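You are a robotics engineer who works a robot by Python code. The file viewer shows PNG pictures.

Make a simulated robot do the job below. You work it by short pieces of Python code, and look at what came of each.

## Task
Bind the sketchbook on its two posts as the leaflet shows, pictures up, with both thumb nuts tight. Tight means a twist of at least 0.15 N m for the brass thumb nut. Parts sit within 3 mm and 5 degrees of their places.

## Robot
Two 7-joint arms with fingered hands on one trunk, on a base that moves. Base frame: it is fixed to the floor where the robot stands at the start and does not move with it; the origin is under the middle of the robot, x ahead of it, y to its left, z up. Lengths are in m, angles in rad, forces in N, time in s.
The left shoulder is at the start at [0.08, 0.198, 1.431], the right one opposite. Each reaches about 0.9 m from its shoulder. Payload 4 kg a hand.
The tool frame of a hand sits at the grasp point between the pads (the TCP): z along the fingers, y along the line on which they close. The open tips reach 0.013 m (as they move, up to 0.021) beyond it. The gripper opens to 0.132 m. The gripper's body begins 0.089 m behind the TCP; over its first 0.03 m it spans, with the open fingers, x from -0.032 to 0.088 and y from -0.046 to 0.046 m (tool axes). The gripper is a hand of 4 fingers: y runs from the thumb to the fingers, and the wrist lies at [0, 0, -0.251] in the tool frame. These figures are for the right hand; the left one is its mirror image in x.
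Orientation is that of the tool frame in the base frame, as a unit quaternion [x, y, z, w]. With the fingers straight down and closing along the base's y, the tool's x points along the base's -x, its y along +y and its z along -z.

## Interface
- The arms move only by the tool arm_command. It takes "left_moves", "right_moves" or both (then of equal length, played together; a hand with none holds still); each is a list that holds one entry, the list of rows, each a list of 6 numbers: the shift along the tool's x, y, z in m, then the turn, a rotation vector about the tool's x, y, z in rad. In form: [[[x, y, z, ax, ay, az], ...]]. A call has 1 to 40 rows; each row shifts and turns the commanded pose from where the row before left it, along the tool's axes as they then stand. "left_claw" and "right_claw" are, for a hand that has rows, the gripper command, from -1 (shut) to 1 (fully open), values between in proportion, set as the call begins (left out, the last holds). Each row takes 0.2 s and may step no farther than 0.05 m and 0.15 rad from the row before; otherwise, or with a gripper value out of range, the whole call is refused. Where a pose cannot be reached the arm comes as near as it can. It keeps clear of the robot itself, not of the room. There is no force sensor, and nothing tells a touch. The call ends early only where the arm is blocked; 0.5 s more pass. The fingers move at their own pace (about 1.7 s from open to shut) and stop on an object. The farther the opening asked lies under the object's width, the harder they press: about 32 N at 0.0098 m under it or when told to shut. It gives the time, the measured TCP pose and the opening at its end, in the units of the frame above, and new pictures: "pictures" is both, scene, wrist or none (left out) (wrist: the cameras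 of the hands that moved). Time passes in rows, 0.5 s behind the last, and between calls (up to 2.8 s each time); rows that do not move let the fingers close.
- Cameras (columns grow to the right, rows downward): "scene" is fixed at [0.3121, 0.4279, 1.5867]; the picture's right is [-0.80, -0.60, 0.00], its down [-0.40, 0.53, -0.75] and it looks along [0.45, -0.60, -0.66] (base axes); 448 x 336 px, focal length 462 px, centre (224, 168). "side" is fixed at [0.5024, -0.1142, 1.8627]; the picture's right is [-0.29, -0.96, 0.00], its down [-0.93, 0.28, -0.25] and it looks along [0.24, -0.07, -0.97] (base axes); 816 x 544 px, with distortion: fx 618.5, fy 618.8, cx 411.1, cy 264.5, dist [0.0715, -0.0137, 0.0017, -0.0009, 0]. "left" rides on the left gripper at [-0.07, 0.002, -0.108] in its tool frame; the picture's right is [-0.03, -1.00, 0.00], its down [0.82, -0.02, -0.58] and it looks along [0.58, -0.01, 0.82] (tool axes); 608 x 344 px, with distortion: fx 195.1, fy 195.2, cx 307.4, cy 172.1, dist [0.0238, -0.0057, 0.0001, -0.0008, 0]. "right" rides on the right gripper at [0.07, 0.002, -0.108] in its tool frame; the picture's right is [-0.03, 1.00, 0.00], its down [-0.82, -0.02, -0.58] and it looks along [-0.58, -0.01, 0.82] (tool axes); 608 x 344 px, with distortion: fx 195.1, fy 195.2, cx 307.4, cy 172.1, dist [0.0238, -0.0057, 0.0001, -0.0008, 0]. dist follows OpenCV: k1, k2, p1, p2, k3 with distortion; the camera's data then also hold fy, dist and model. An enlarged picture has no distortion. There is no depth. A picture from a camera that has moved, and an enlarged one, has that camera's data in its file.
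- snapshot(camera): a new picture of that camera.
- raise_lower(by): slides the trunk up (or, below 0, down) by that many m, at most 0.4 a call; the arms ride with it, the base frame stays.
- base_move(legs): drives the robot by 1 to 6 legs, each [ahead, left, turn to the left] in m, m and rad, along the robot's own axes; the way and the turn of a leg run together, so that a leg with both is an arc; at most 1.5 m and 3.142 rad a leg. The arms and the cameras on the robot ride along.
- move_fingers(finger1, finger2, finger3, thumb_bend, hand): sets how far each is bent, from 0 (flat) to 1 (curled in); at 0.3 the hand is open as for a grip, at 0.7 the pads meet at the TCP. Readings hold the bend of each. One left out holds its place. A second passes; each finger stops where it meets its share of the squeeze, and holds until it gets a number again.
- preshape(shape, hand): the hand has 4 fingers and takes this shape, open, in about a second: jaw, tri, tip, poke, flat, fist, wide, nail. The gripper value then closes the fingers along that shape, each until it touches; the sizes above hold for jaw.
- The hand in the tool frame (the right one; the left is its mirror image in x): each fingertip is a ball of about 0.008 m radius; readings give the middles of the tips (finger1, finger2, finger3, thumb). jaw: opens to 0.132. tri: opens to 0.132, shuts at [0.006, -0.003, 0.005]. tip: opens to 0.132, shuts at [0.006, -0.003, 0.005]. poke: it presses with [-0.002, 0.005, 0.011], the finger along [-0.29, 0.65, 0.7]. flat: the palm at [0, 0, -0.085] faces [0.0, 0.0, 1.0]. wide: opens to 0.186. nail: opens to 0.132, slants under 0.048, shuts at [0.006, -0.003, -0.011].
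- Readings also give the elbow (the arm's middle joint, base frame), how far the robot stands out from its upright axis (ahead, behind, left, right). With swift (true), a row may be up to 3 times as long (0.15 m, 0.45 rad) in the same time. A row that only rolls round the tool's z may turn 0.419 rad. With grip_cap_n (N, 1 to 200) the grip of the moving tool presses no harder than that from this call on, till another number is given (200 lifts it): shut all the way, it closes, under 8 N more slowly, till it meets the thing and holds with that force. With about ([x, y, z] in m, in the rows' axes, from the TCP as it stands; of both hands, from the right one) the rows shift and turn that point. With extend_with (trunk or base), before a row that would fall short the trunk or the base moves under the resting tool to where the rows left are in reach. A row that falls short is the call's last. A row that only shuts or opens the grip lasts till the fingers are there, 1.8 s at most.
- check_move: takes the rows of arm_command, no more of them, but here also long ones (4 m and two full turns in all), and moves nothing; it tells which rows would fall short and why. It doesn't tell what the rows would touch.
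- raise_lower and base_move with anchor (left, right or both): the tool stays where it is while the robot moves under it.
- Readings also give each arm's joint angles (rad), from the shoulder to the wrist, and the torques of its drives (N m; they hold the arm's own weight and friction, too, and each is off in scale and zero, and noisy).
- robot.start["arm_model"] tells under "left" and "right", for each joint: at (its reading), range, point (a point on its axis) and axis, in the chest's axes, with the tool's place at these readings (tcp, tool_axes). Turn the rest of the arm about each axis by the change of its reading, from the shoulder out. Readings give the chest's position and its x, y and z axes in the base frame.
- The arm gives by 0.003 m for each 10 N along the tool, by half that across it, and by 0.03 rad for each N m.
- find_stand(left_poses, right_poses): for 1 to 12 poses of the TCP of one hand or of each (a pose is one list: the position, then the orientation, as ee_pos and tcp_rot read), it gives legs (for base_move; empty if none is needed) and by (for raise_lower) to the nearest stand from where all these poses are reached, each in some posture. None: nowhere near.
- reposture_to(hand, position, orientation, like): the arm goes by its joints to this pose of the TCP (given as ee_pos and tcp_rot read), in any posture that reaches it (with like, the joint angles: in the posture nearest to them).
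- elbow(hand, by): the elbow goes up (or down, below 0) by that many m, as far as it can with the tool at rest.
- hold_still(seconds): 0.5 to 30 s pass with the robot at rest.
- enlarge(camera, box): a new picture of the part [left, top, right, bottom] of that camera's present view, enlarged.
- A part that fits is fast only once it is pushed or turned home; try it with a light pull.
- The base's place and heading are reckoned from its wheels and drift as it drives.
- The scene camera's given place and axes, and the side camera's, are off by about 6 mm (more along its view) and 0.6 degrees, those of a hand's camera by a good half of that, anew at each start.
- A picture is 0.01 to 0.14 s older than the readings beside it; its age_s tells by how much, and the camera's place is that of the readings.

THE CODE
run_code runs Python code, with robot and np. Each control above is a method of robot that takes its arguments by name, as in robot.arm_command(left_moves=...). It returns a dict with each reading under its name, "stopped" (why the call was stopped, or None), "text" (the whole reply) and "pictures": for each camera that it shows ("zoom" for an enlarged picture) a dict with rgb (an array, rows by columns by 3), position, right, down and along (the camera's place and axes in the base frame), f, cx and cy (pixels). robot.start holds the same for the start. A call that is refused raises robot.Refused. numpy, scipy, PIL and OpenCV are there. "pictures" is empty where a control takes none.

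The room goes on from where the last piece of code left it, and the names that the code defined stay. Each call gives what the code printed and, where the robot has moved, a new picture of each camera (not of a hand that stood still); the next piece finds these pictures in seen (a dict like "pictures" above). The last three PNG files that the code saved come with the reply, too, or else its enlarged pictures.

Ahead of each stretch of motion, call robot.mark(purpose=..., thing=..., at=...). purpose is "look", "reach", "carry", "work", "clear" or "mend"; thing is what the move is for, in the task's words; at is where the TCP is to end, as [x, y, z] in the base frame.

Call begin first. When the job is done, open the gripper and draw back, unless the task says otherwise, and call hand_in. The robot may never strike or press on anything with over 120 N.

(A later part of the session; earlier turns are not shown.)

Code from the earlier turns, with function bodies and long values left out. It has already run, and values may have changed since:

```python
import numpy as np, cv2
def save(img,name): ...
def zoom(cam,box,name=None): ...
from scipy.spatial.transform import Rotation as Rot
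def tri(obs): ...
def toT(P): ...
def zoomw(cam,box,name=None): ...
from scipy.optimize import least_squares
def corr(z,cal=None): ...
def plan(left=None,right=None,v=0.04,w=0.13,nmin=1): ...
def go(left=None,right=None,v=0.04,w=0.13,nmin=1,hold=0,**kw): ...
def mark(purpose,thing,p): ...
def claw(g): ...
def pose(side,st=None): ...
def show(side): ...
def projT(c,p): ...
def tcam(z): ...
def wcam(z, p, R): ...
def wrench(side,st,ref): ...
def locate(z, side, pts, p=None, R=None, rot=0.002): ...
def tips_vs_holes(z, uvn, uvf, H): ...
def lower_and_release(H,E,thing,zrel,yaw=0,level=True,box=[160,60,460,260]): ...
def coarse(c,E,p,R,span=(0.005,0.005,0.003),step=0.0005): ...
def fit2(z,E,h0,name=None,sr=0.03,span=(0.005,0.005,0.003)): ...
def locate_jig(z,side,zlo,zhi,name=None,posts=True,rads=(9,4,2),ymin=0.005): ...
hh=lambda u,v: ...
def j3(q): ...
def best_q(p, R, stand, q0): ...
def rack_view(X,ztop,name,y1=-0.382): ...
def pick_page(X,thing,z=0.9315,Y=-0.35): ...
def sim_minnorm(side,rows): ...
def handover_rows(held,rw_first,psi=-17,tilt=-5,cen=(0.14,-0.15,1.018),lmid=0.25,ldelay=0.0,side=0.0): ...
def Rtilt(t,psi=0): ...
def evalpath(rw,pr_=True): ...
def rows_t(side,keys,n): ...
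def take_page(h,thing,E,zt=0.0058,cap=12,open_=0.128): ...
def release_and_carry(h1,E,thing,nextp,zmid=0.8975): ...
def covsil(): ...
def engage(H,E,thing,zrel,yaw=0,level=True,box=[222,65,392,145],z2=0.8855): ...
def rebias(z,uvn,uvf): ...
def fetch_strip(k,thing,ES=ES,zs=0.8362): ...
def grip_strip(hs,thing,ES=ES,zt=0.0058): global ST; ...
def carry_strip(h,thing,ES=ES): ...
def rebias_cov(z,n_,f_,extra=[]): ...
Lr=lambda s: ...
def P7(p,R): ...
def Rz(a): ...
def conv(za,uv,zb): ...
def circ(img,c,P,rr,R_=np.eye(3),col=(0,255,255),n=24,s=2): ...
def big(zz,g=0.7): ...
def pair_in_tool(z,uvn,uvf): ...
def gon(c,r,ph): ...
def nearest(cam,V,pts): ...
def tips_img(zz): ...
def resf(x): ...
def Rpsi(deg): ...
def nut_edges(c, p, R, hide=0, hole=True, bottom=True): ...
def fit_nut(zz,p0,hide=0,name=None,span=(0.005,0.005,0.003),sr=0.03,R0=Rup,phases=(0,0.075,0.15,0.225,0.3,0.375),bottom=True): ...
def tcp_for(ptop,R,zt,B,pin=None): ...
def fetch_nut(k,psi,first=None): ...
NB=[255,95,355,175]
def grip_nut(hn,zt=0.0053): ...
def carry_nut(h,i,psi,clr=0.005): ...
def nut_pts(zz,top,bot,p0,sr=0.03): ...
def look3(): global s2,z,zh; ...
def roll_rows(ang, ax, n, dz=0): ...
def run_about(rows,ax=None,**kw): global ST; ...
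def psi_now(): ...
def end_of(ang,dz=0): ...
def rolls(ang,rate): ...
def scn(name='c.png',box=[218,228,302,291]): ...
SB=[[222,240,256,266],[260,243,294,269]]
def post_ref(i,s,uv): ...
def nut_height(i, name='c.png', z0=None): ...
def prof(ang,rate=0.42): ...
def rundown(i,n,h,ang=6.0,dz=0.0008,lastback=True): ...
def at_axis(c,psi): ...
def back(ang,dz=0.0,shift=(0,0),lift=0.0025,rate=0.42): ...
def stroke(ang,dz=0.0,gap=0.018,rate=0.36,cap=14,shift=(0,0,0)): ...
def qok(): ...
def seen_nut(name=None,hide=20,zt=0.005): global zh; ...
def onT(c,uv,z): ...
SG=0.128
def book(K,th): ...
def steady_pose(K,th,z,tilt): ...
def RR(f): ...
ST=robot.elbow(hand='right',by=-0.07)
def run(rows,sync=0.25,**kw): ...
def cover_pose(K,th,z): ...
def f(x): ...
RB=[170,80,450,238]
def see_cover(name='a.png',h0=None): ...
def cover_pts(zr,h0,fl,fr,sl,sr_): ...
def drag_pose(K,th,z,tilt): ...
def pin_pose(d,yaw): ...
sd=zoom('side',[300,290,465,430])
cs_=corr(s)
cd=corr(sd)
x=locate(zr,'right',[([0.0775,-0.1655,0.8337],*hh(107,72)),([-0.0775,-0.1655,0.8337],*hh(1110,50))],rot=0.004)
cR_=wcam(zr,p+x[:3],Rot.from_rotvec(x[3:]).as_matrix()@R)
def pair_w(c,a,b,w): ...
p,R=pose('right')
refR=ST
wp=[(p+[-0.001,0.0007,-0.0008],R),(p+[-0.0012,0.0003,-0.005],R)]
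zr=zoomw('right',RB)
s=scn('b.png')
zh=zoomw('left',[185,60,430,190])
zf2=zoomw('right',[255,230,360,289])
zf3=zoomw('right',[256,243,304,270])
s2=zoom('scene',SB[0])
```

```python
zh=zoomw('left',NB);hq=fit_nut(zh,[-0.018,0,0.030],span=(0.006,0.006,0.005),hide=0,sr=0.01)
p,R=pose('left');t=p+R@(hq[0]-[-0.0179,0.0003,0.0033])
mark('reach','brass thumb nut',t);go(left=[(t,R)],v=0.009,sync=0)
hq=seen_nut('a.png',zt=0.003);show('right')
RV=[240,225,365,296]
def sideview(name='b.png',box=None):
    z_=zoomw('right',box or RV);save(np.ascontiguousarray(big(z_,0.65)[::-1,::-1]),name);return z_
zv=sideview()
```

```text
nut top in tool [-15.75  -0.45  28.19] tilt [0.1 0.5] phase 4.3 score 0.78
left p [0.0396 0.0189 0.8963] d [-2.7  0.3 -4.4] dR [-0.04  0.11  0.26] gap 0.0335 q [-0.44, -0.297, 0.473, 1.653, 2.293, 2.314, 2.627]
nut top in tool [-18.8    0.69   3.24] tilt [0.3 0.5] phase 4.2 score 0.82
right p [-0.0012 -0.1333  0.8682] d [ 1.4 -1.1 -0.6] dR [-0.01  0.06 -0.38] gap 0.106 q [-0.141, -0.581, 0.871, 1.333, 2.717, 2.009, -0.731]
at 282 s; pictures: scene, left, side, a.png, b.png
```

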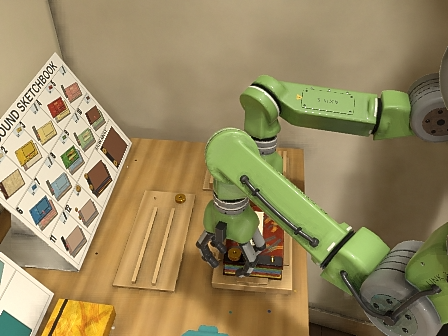

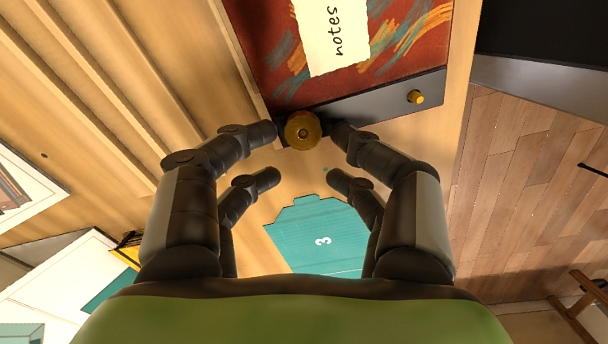

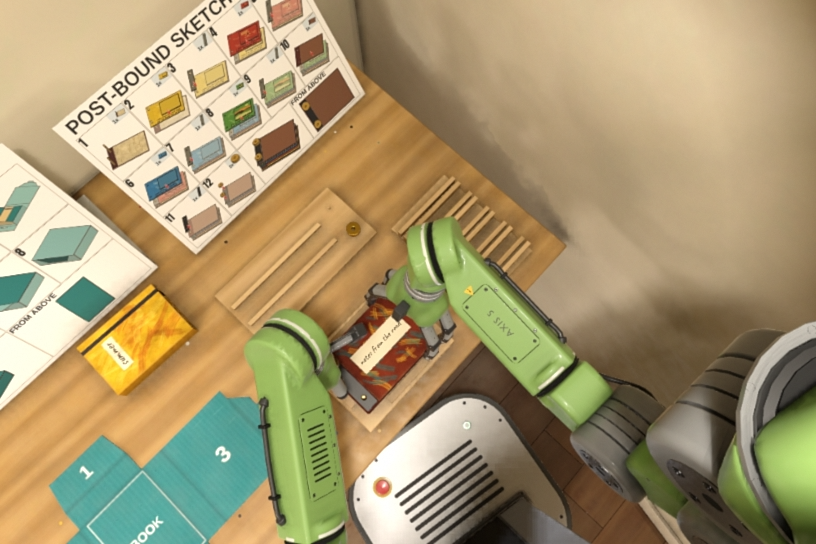

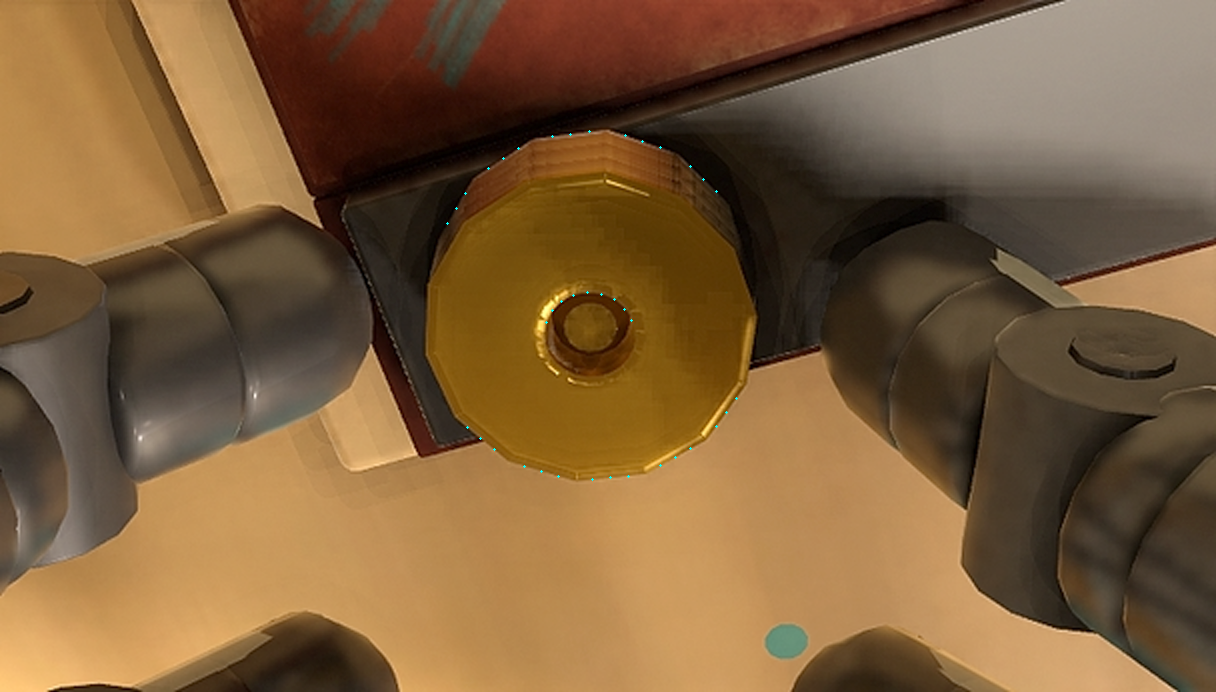

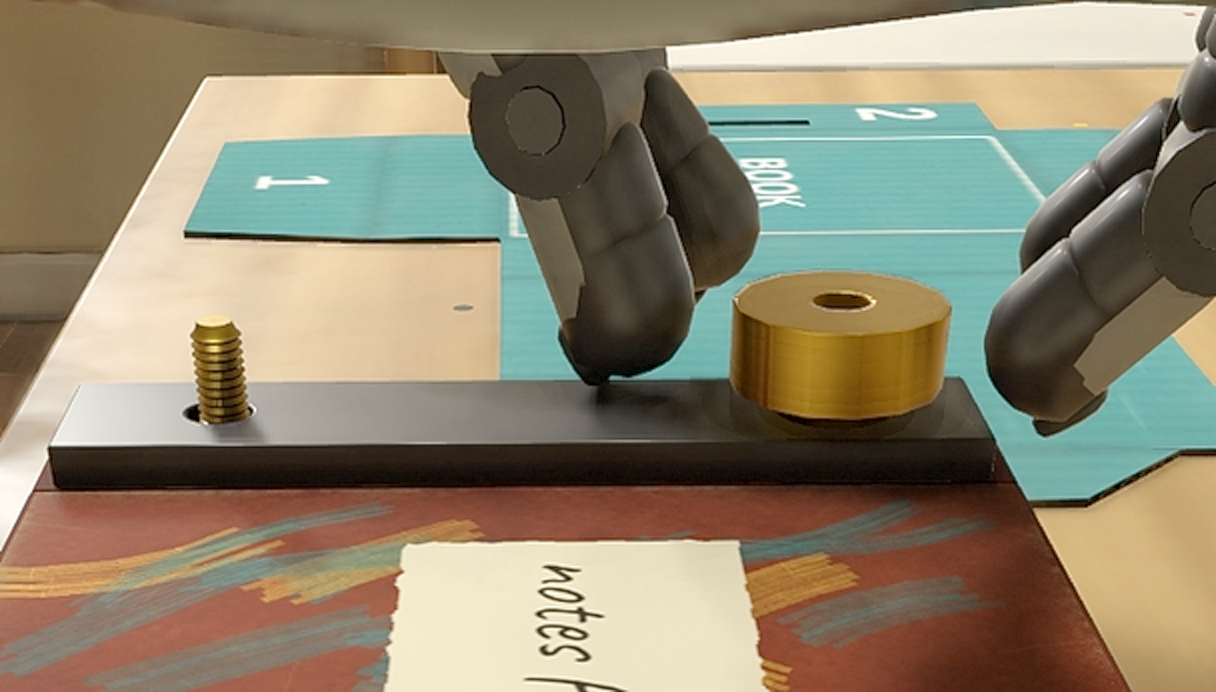

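```python
def torques(n=12):
    T=[]
    for k in range(n):
        r=robot.enlarge(camera='scene',box=[222,240,230,246])
        if 'left_joint torques' not in r: print(list(r.keys()));return None
        T.append(r['left_joint torques'])
    return np.array(T)
T=torques(4);print(T)
zr=zoomw('right',RB);save(big(zr,0.6),'a.png')
p,R=pose('right');po,Ro=cover_pose((0.0574,0.015),0,0.8722)
hR=cover_pts(zr,(R.T@(po-p-[0.003,-0.002,-0.002]),R.T@Ro),(203,370),(1011,355),(357,692),(845,692));print(ST['right_fingertips'])
```

```text
['stopped', 'text', '16.00 times; it has an f, cx and cy of its own', 'pictures']
None
[-0.1 -0.   0.   0.1  0.3 -0.1 -0.2 -0.  -0.2  1.   1.7 -0.7]
cover edges at the pinch [array([-0.0092, -0.0558, -0.0024]), array([-0.0113,  0.0589,  0.0004])]
[[0.0183, 0.0594, 0.0058], [-0.0183, 0.0621, 0.0048], [-0.0181, -0.061, 0.0052], [0.0192, -0.0597, 0.0066]]
at 282 s; pictures: a.png
```

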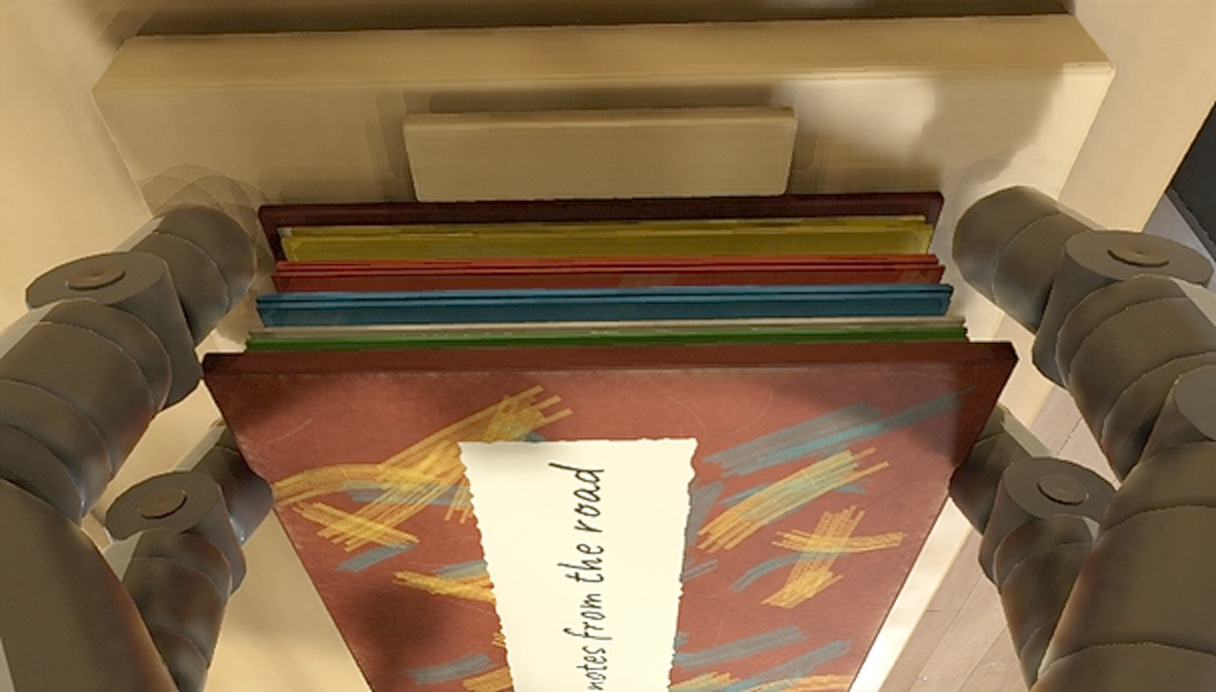

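```python
p,R=pose('right');pl,Rl=pose('left')
t=p+[0.0,-0.008,0.0092];tl=pl+Rl@[-0.0006,0.0003,-0.0023]
mark('mend','sketchbook',t)
rows=plan(left=[(tl,Rl)],right=[(t,R)],v=0.005)
rows={k:[[0.]*6]+v for k,v in rows.items()}
run(rows,sync=0,right_claw=claw(0.124),left_claw=claw(0.034))
zr=zoomw('right',RB);save(big(zr,0.6),'a.png');hq=seen_nut(zt=0.005);s=scn('c.png');zv=sideview()
```

```text
left p [0.0406 0.0174 0.898 ] d [-1.7 -0.6 -5. ] dR [-0.04  0.11  0.26] gap 0.0335 q [-0.443, -0.297, 0.478, 1.655, 2.286, 2.325, 2.623]
right p [-0.0008 -0.1414  0.8767] d [ 1.8 -1.2 -1.3] dR [ 0.04 -0.04 -0.39] gap 0.1246 q [-0.117, -0.595, 0.897, 1.342, 2.697, 2.049, -0.77]
nut top in tool [-17.51   0.6    5.16] tilt [0.3 0.5] phase 4.1 score 0.81
at 284 s; pictures: scene, right, side, a.png, c.png, b.png
```

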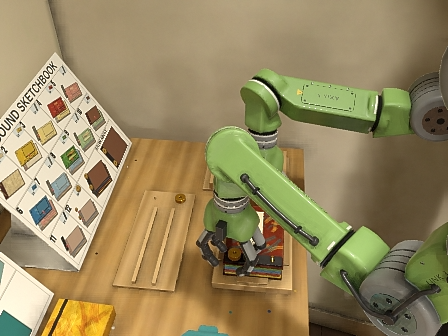

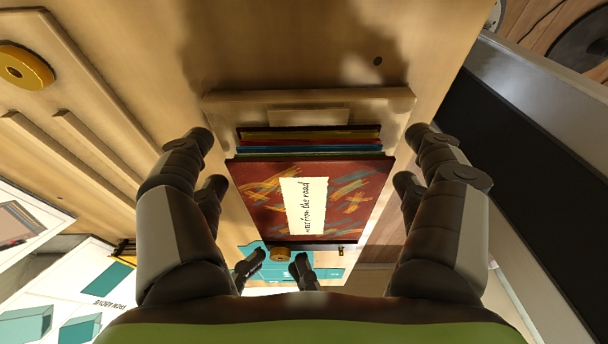

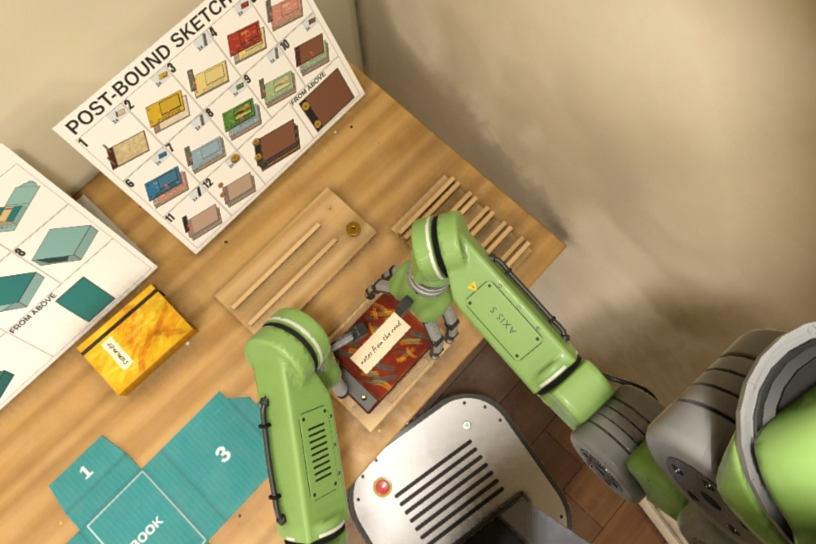

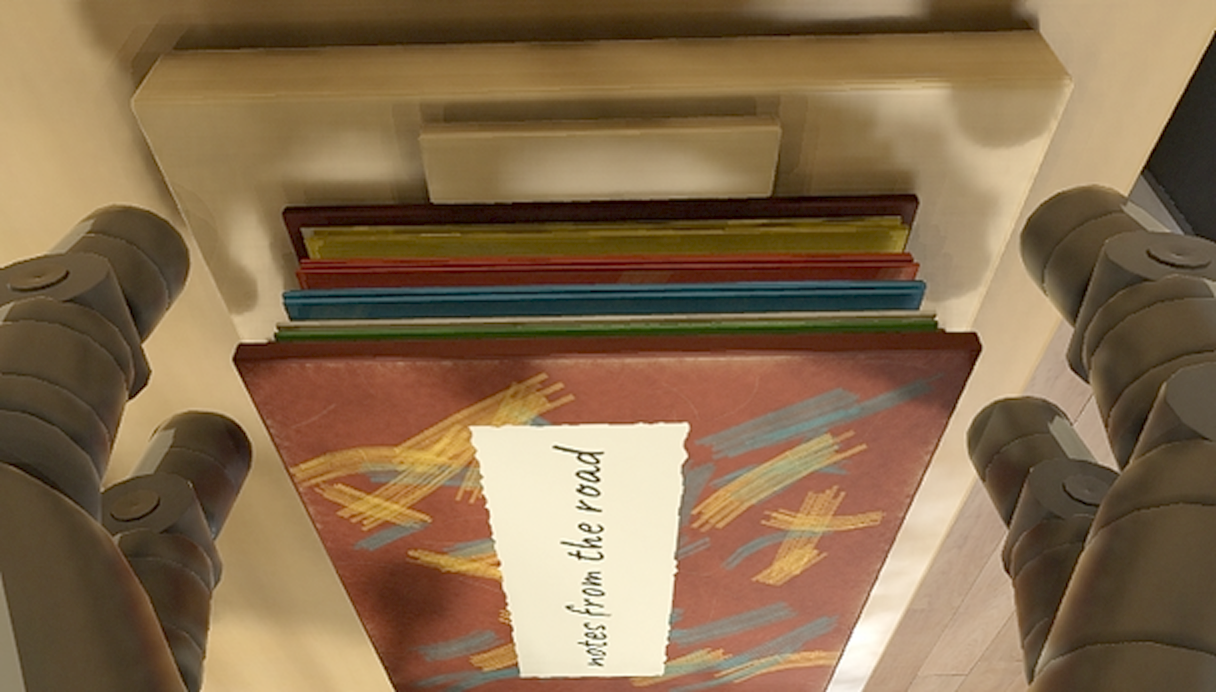

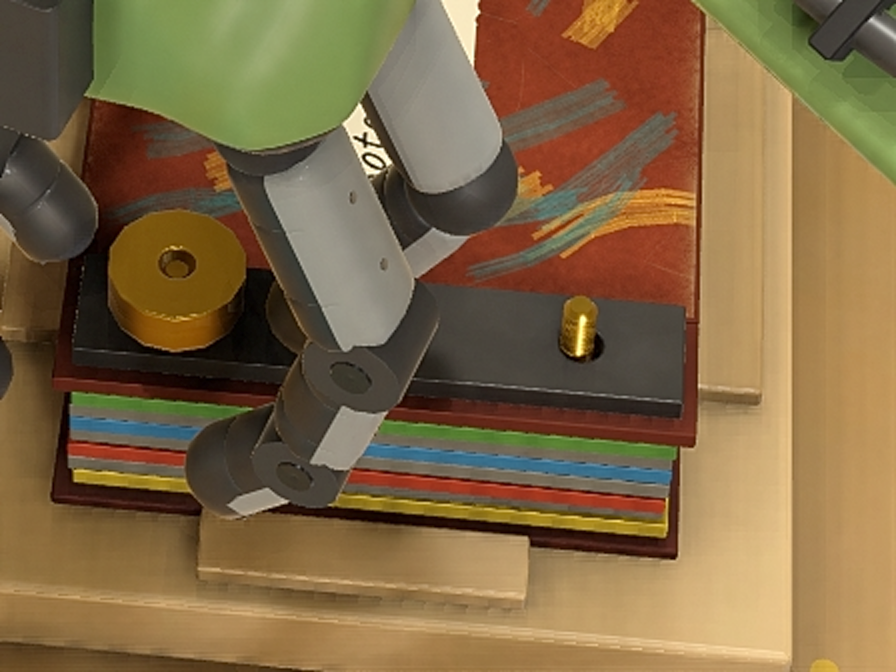

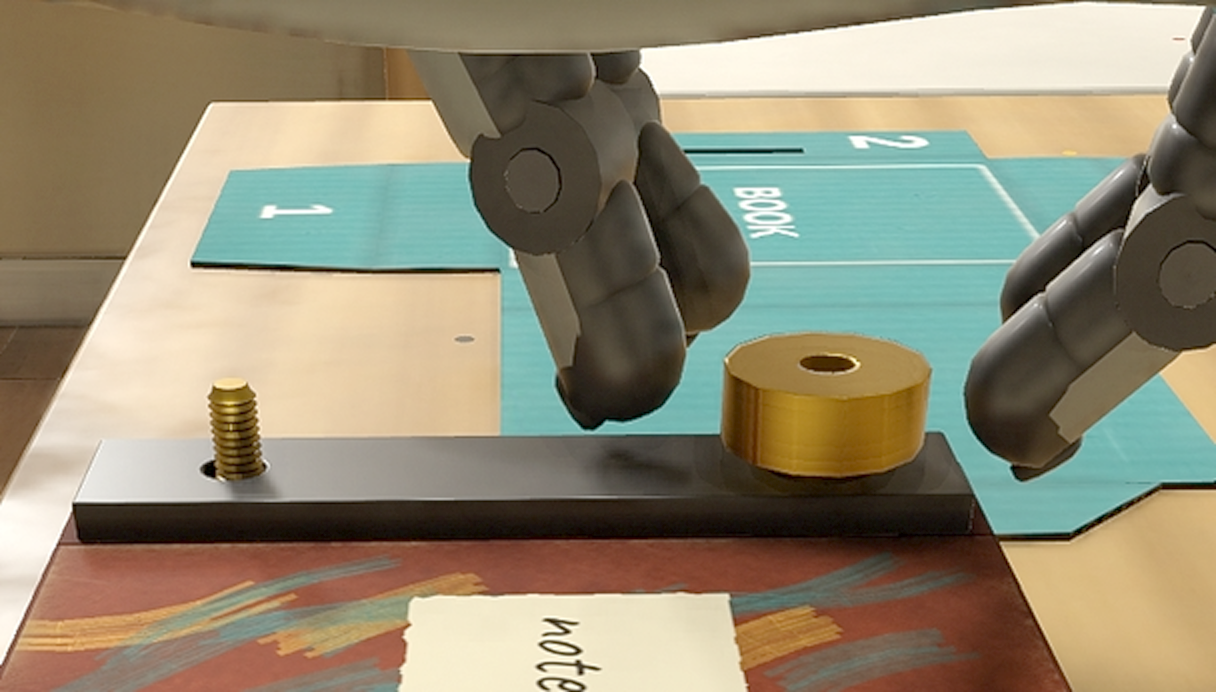

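```python
p,R=pose('right')
hR=cover_pts(zr,(R.T@(po-p-[0.003,-0.002,-0.002]),R.T@Ro),(232,358),(982,347),(363,692),(843,692))
zc=(hR[0]+hR[1]@[SG,0,0])[2]
if 0.007<zc<0.0115:
    mark('work','sketchbook',p);run({'right':[[0.]*6]*2},sync=0,right_claw=claw(0.107),grip_cap_n=20);print(ST['right_fingertips'],ST['right_joint torques'])
    DREF=np.array([-0.0015,0,-0.0045])
    stroke(5.6,-0.0004,gap=0.017,rate=0.24,cap=14);qok();show('right')
    hq=seen_nut('a.png',hide=35,zt=0.006);s=scn('c.png');zv=sideview()
```

```text
[-0.3  0.1  0.2  0.2  0.6 -0.4 -0.2 -0.  -1.2  0.7  4.5 -0.6]
cover edges at the pinch [array([-0.0133, -0.0559,  0.0057]), array([-0.0155,  0.0589,  0.0078])]
at 284 s; pictures: none, as the robot has not moved
```

```python
c=tcam(zr);Rc_=R.T@Ro
s_=least_squares(lambda x:np.r_[projT(c,x+Rc_@[0,0.0574,0])-hh(232,358),projT(c,x+Rc_@[0,-0.0574,0])-hh(982,347)],[0,0,0.002],x_scale=0.001)
e=s_.x;print('fore top edge',e,s_.fun.round(1));u_=Rc_[:,0];k=(-0.018-e[0])/u_[0];print('top edge at the pinch',e+k*u_,'s',0.1462+k)
```

```text
fore top edge [0.0032 0.0014 0.0021] [-0.  -0.1  0.   0.1]
top edge at the pinch [-0.018   0.0012  0.0074] s 0.12431409495952916
at 284 s; pictures: none, as the robot has not moved
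```

```python
mark('work','sketchbook',p);refR=ST;run({'right':[[0.]*6]*2},sync=0,right_claw=claw(0.107),grip_cap_n=20);print(ST['right_fingertips'],wrench('right',ST,refR))
DREF=np.array([-0.0015,0,-0.0045])
stroke(5.6,-0.0004,gap=0.017,rate=0.24,cap=14);qok();show('right');print(ST['right_fingertips'],wrench('right',ST,refR))
hq=seen_nut('a.png',hide=35,zt=0.006);s=scn('c.png');zv=sideview()
```

```text
right p [-0.0008 -0.1415  0.8765] d [ 1.8 -1.3 -1.5] dR [-0.01  0.06 -0.38] gap 0.108 q [-0.117, -0.595, 0.895, 1.342, 2.697, 2.047, -0.77]
[[0.0179, 0.0614, 0.0049], [-0.0181, 0.064, 0.0041], [-0.0182, -0.064, 0.0052], [0.0178, -0.0611, 0.0046]] [ 2.325   2.1262 -3.4898]
left p [0.0301 0.0173 0.8976] d [-0.2 -0.2 -5.8] dR [-0.07  0.09  0.31] gap 0.0145 q [-0.468, -0.654, 1.112, 1.211, 2.452, 2.051, -2.784]
  t 292.9 torques [0.04, 6.05, 11.79, 6.59, -0.21, 0.03, -0.11] tips [-0.0189, 0.0156, 0.0052] [-0.0187, -0.0147, 0.0067]
right p [-0.0011 -0.1417  0.8767] d [ 1.6 -1.5 -1.3] dR [ 0.04 -0.04 -0.39] gap 0.1068 q [-0.117, -0.595, 0.897, 1.342, 2.697, 2.049, -0.771]
[[0.0179, 0.0614, 0.0049], [-0.0173, 0.063, 0.0048], [-0.0175, -0.063, 0.0055], [0.0178, -0.0611, 0.0046]] [ 1.6686  1.6716 -1.6109]
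nut top in tool [-17.82  -0.07   6.66] tilt [ 0.4 -0.4] phase 4.5 score 0.85
at 293 s; pictures: scene, right, left, side, a.png, c.png, b.png
```

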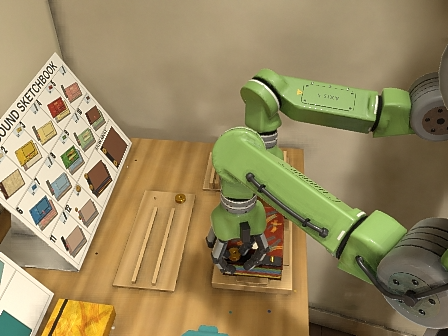

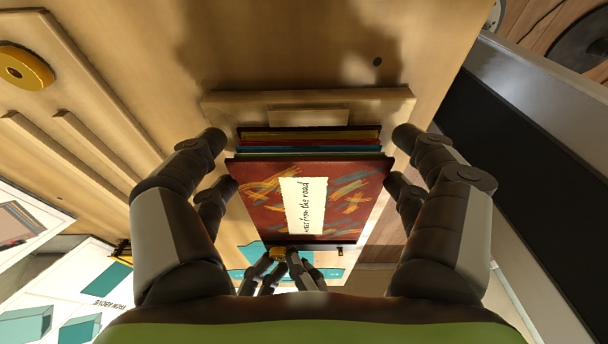

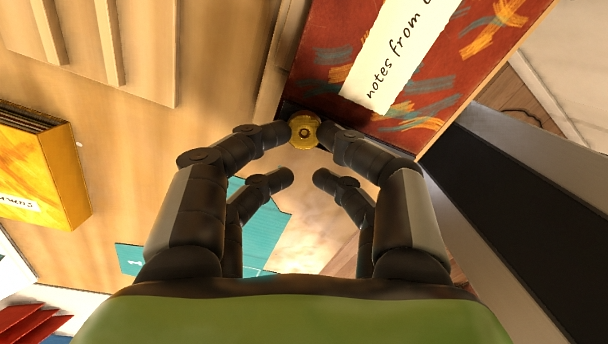

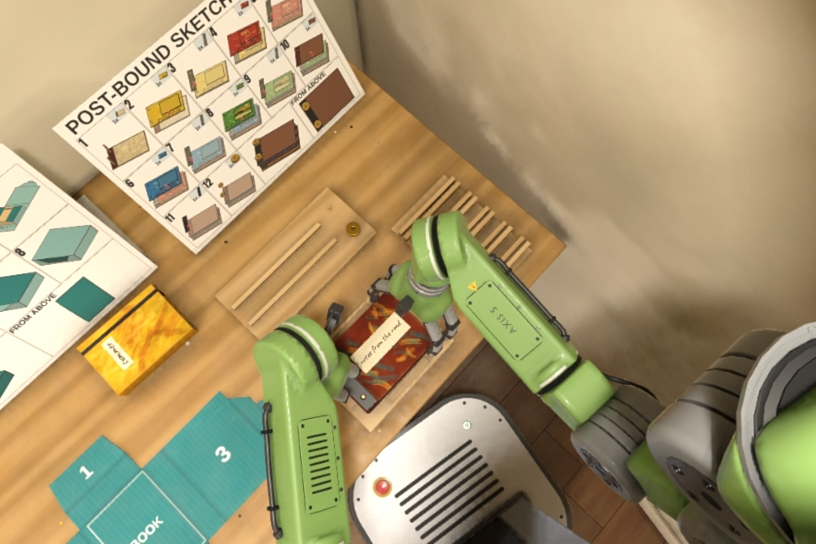

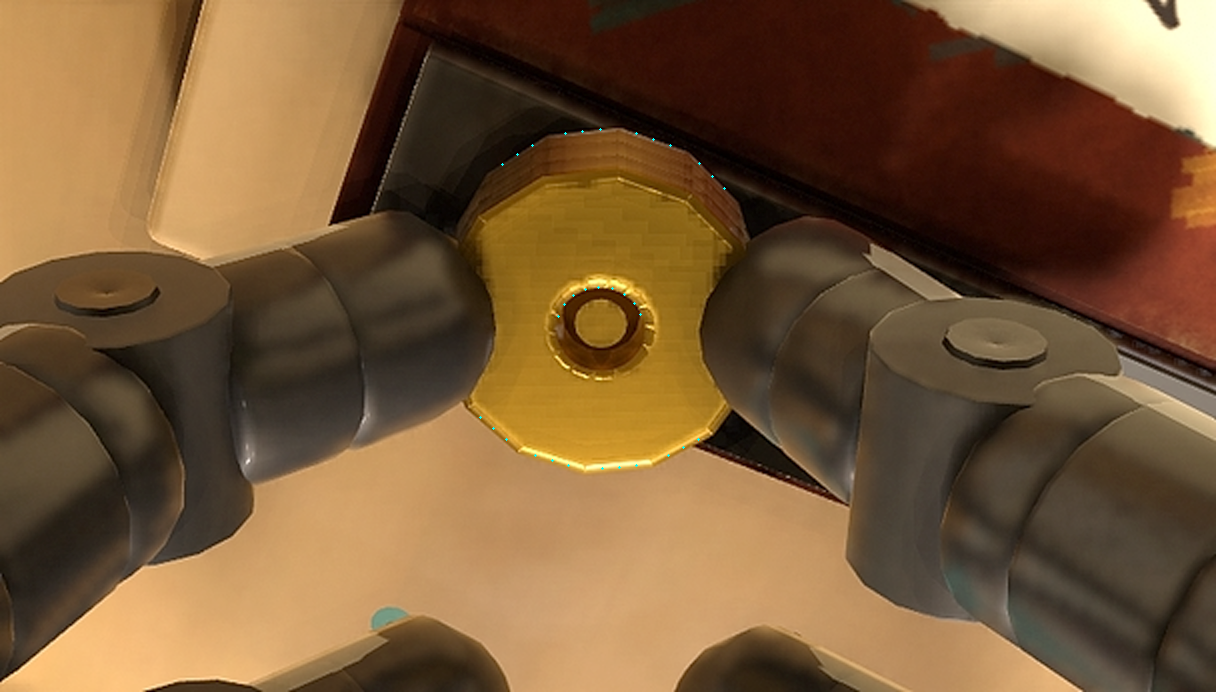

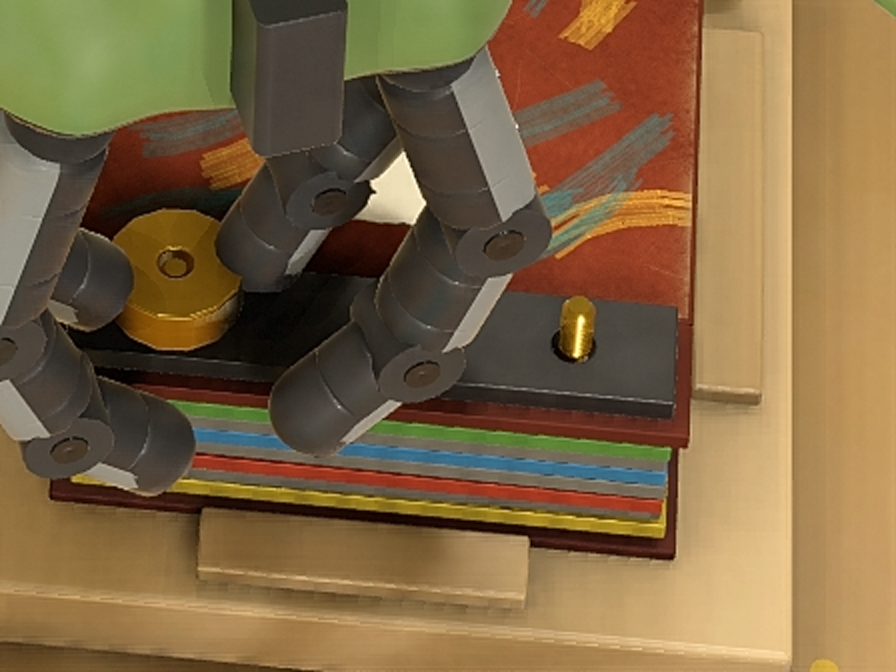

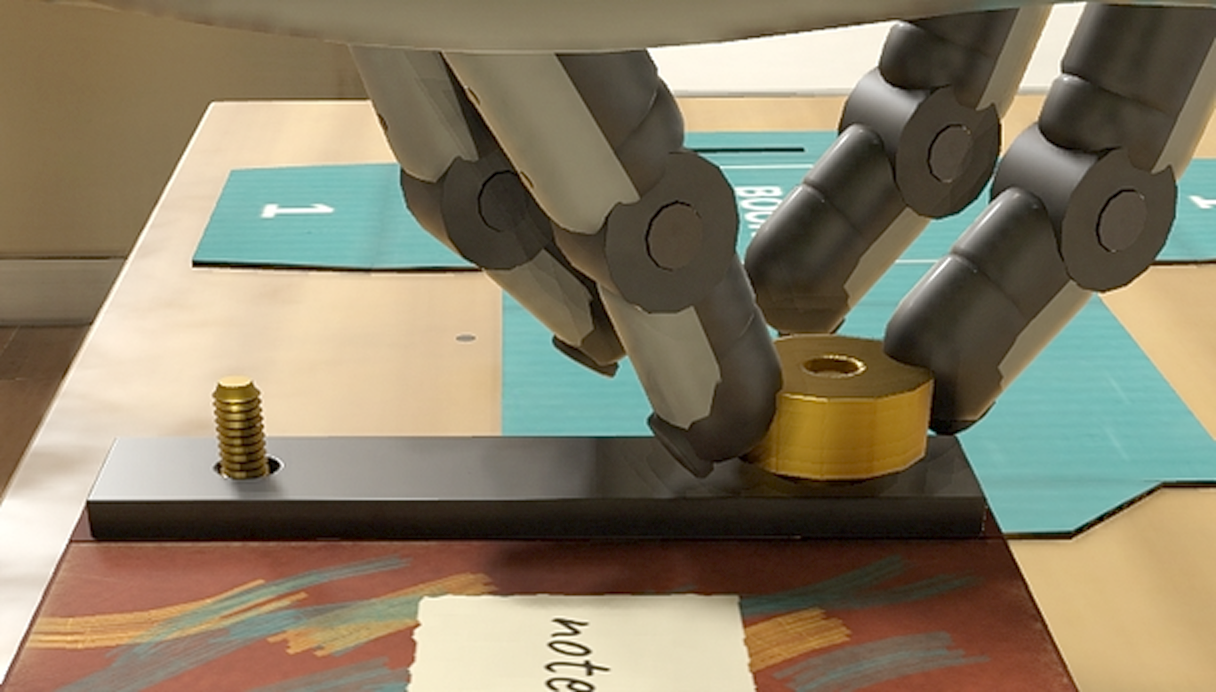

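```python
zq=zoomw('right',[262,241,298,261]);img=zq['rgb'].astype(float);save(np.ascontiguousarray(big(zq,0.4)[::-1,::-1]),'a.png')
save(np.ascontiguousarray(big(zf3,0.35)[::-1,::-1]),'b.png')
zq2=zoomw('right',[0,30,80,110]);save(big(zq2,0.6),'c.png')
```

```text
at 293 s; pictures: a.png, b.png, c.png
```

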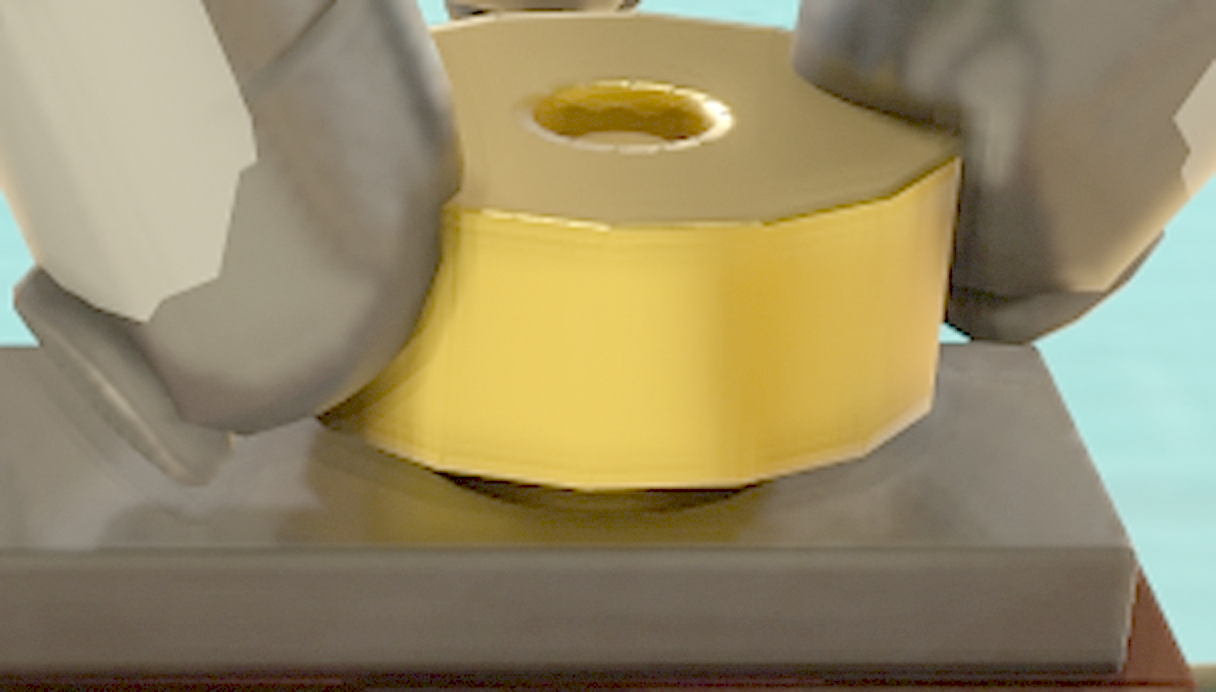

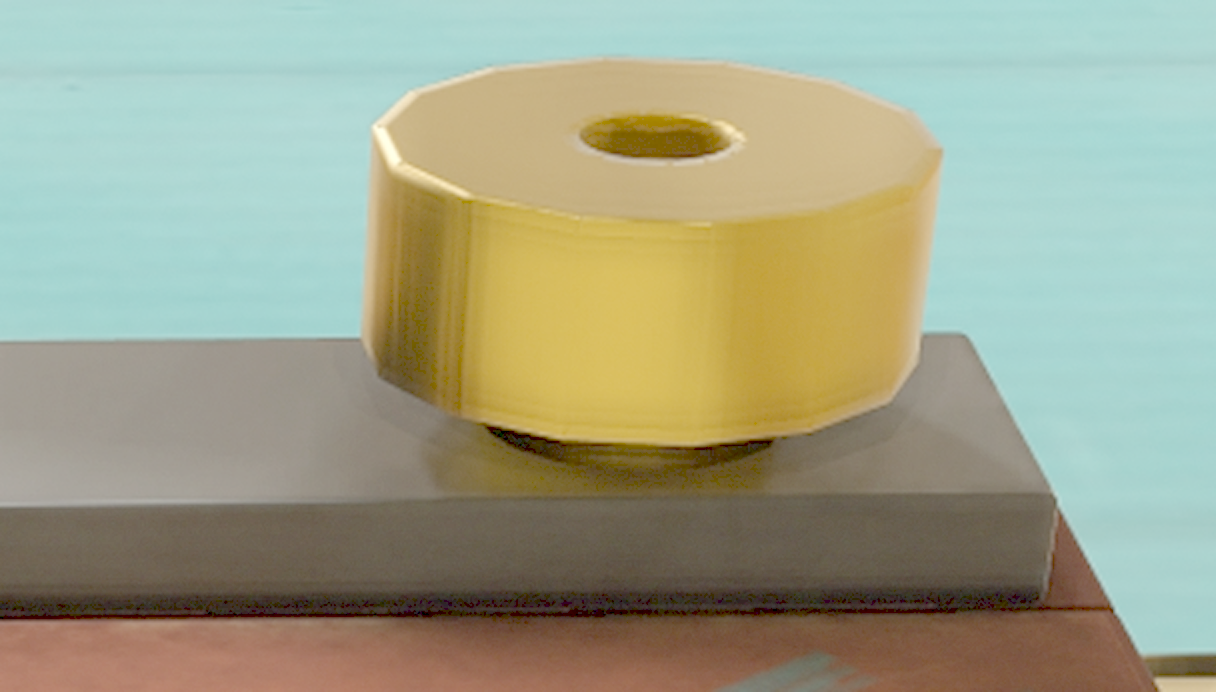

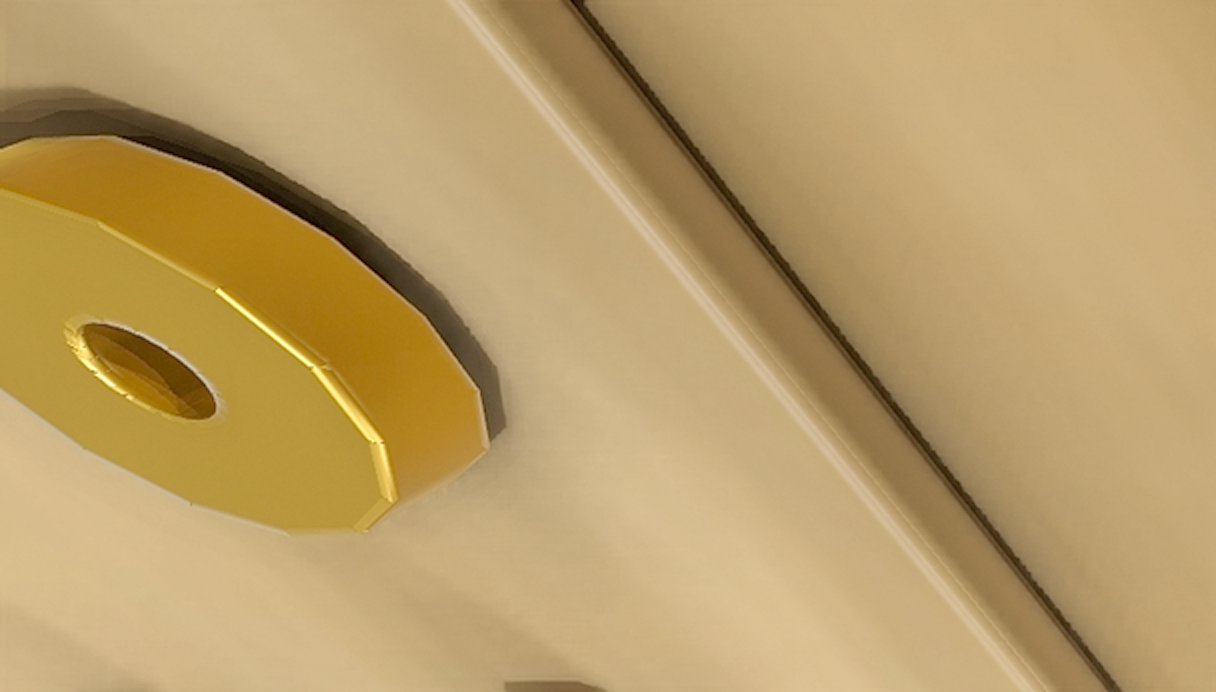

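```python
print(psi_now())
back(np.radians(101),dz=0.0022,lift=0.002,rate=0.28);qok();hq=seen_nut('a.png',zt=0.004);zv=sideview();free=ST
```

```text
290.602790629356
left p [ 0.0213 -0.0095  0.8958] d [-0.7 -0.7 -5.4] dR [0.23 0.23 0.2 ] gap 0.0356 q [-0.548, -0.487, 0.864, 1.356, 2.389, 2.161, -1.004]
  t 295.9 torques [0.35, 6.26, 10.81, 6.55, 0.0, -0.05, -0.03] tips [-0.018, 0.0244, 0.0045] [-0.0189, -0.0268, 0.0049]
  chest [0.2882, -0.1739, 1.4235]
nut top in tool [-17.81   0.38   2.47] tilt [0.1 0.3] phase 2.8 score 0.91
at 296 s; pictures: scene, left, side, a.png, b.png
```

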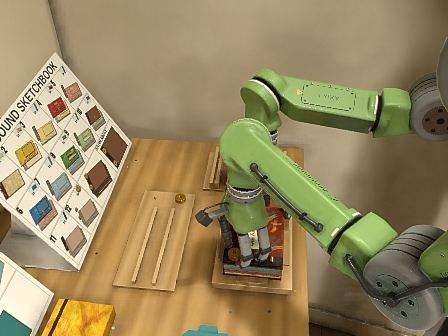

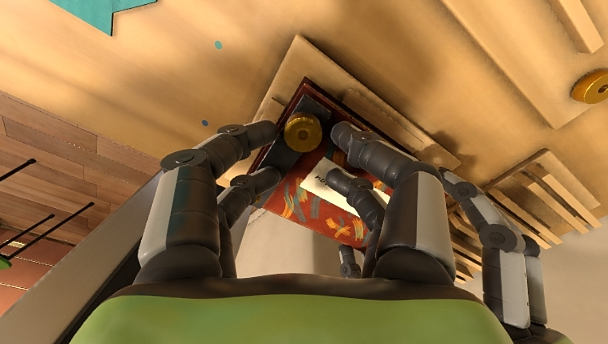

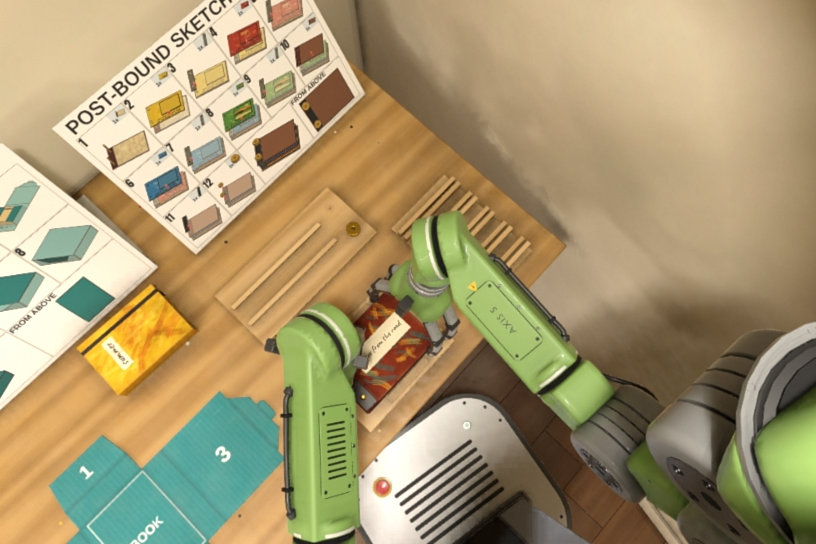

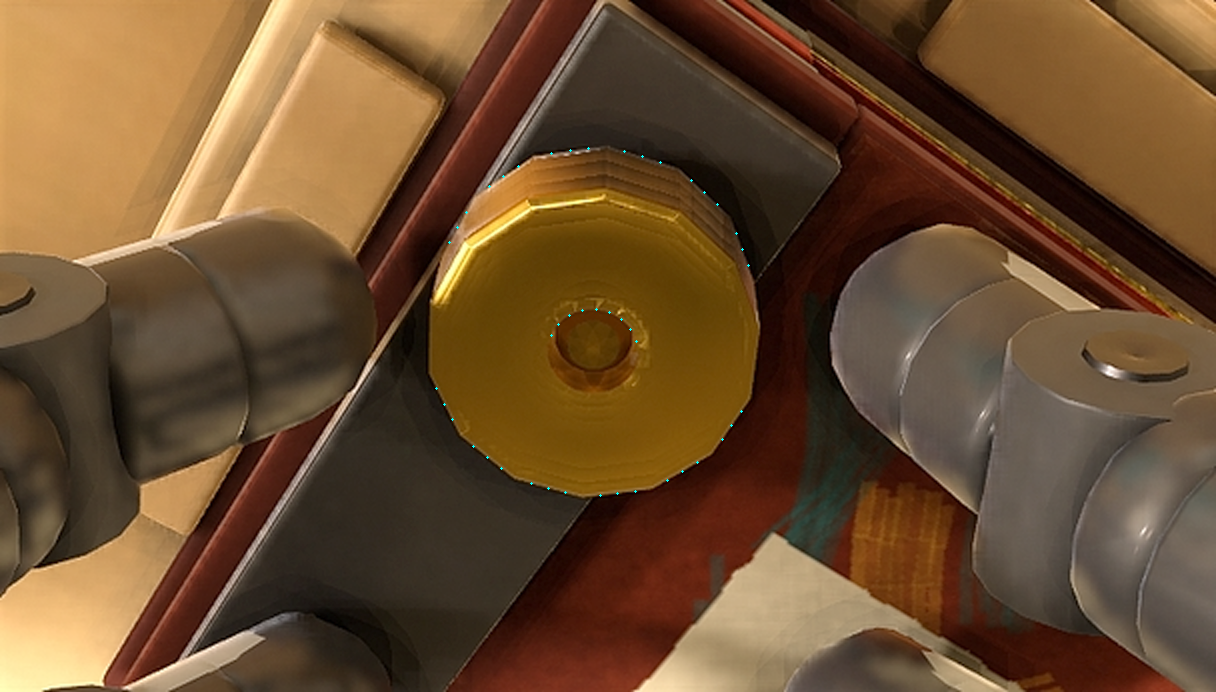

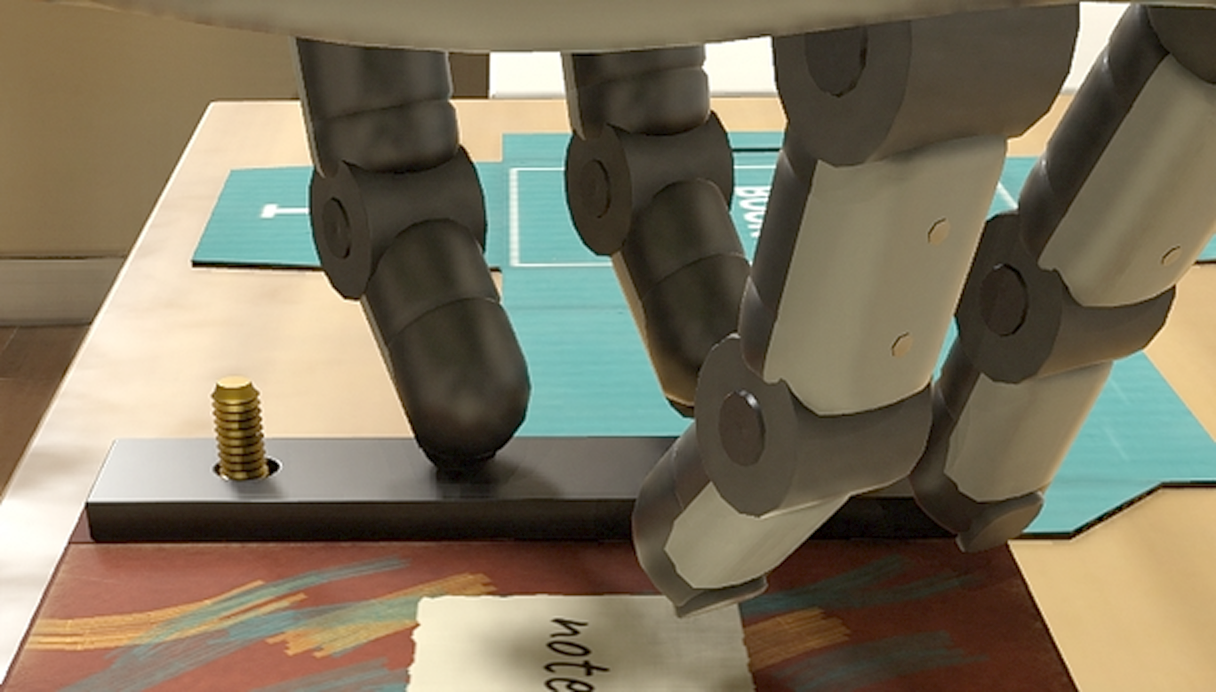

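```python
def back(ang,dz=0.0,shift=(0,0),lift=0.0025,rate=0.32,gap=0.035):
    R=pose('left')[1];d=R.T@np.array([shift[0],shift[1],0]);A=prof(-ang,rate)
    mark('work','brass thumb nut',end_of(-ang,dz))
    rows=[[0.]*6,[float(d[0]),float(d[1]),-lift,0,0,0]]+[[0,0,0,0,0,float(a)] for a in A]+[[0,0,lift+dz,0,0,0]]
    run_about(rows,swift=True,left_claw=claw(gap))
back(np.radians(175),dz=0.0,lift=0.0035,rate=0.3);qok();print(psi_now());hq=seen_nut('a.png',zt=0.003);free=ST;zv=sideview()
```

```text
left p [0.053  0.0096 0.8956] d [ 0.1  0.3 -5.6] dR [ 0.34 -0.01  0.23] gap 0.036 q [-0.447, -0.251, 0.475, 1.602, 2.295, 2.307, 1.855]
  t 299.8 torques [0.37, 7.79, 10.24, 6.66, 0.06, -0.09, -0.13] tips [-0.0181, 0.0261, 0.0054] [-0.0189, -0.0268, 0.0049]
206.60279062935598
nut top in tool [-18.06   0.13   3.3 ] tilt [0.  0.3] phase 24.2 score 0.81
at 300 s; pictures: scene, left, side, a.png, b.png
```

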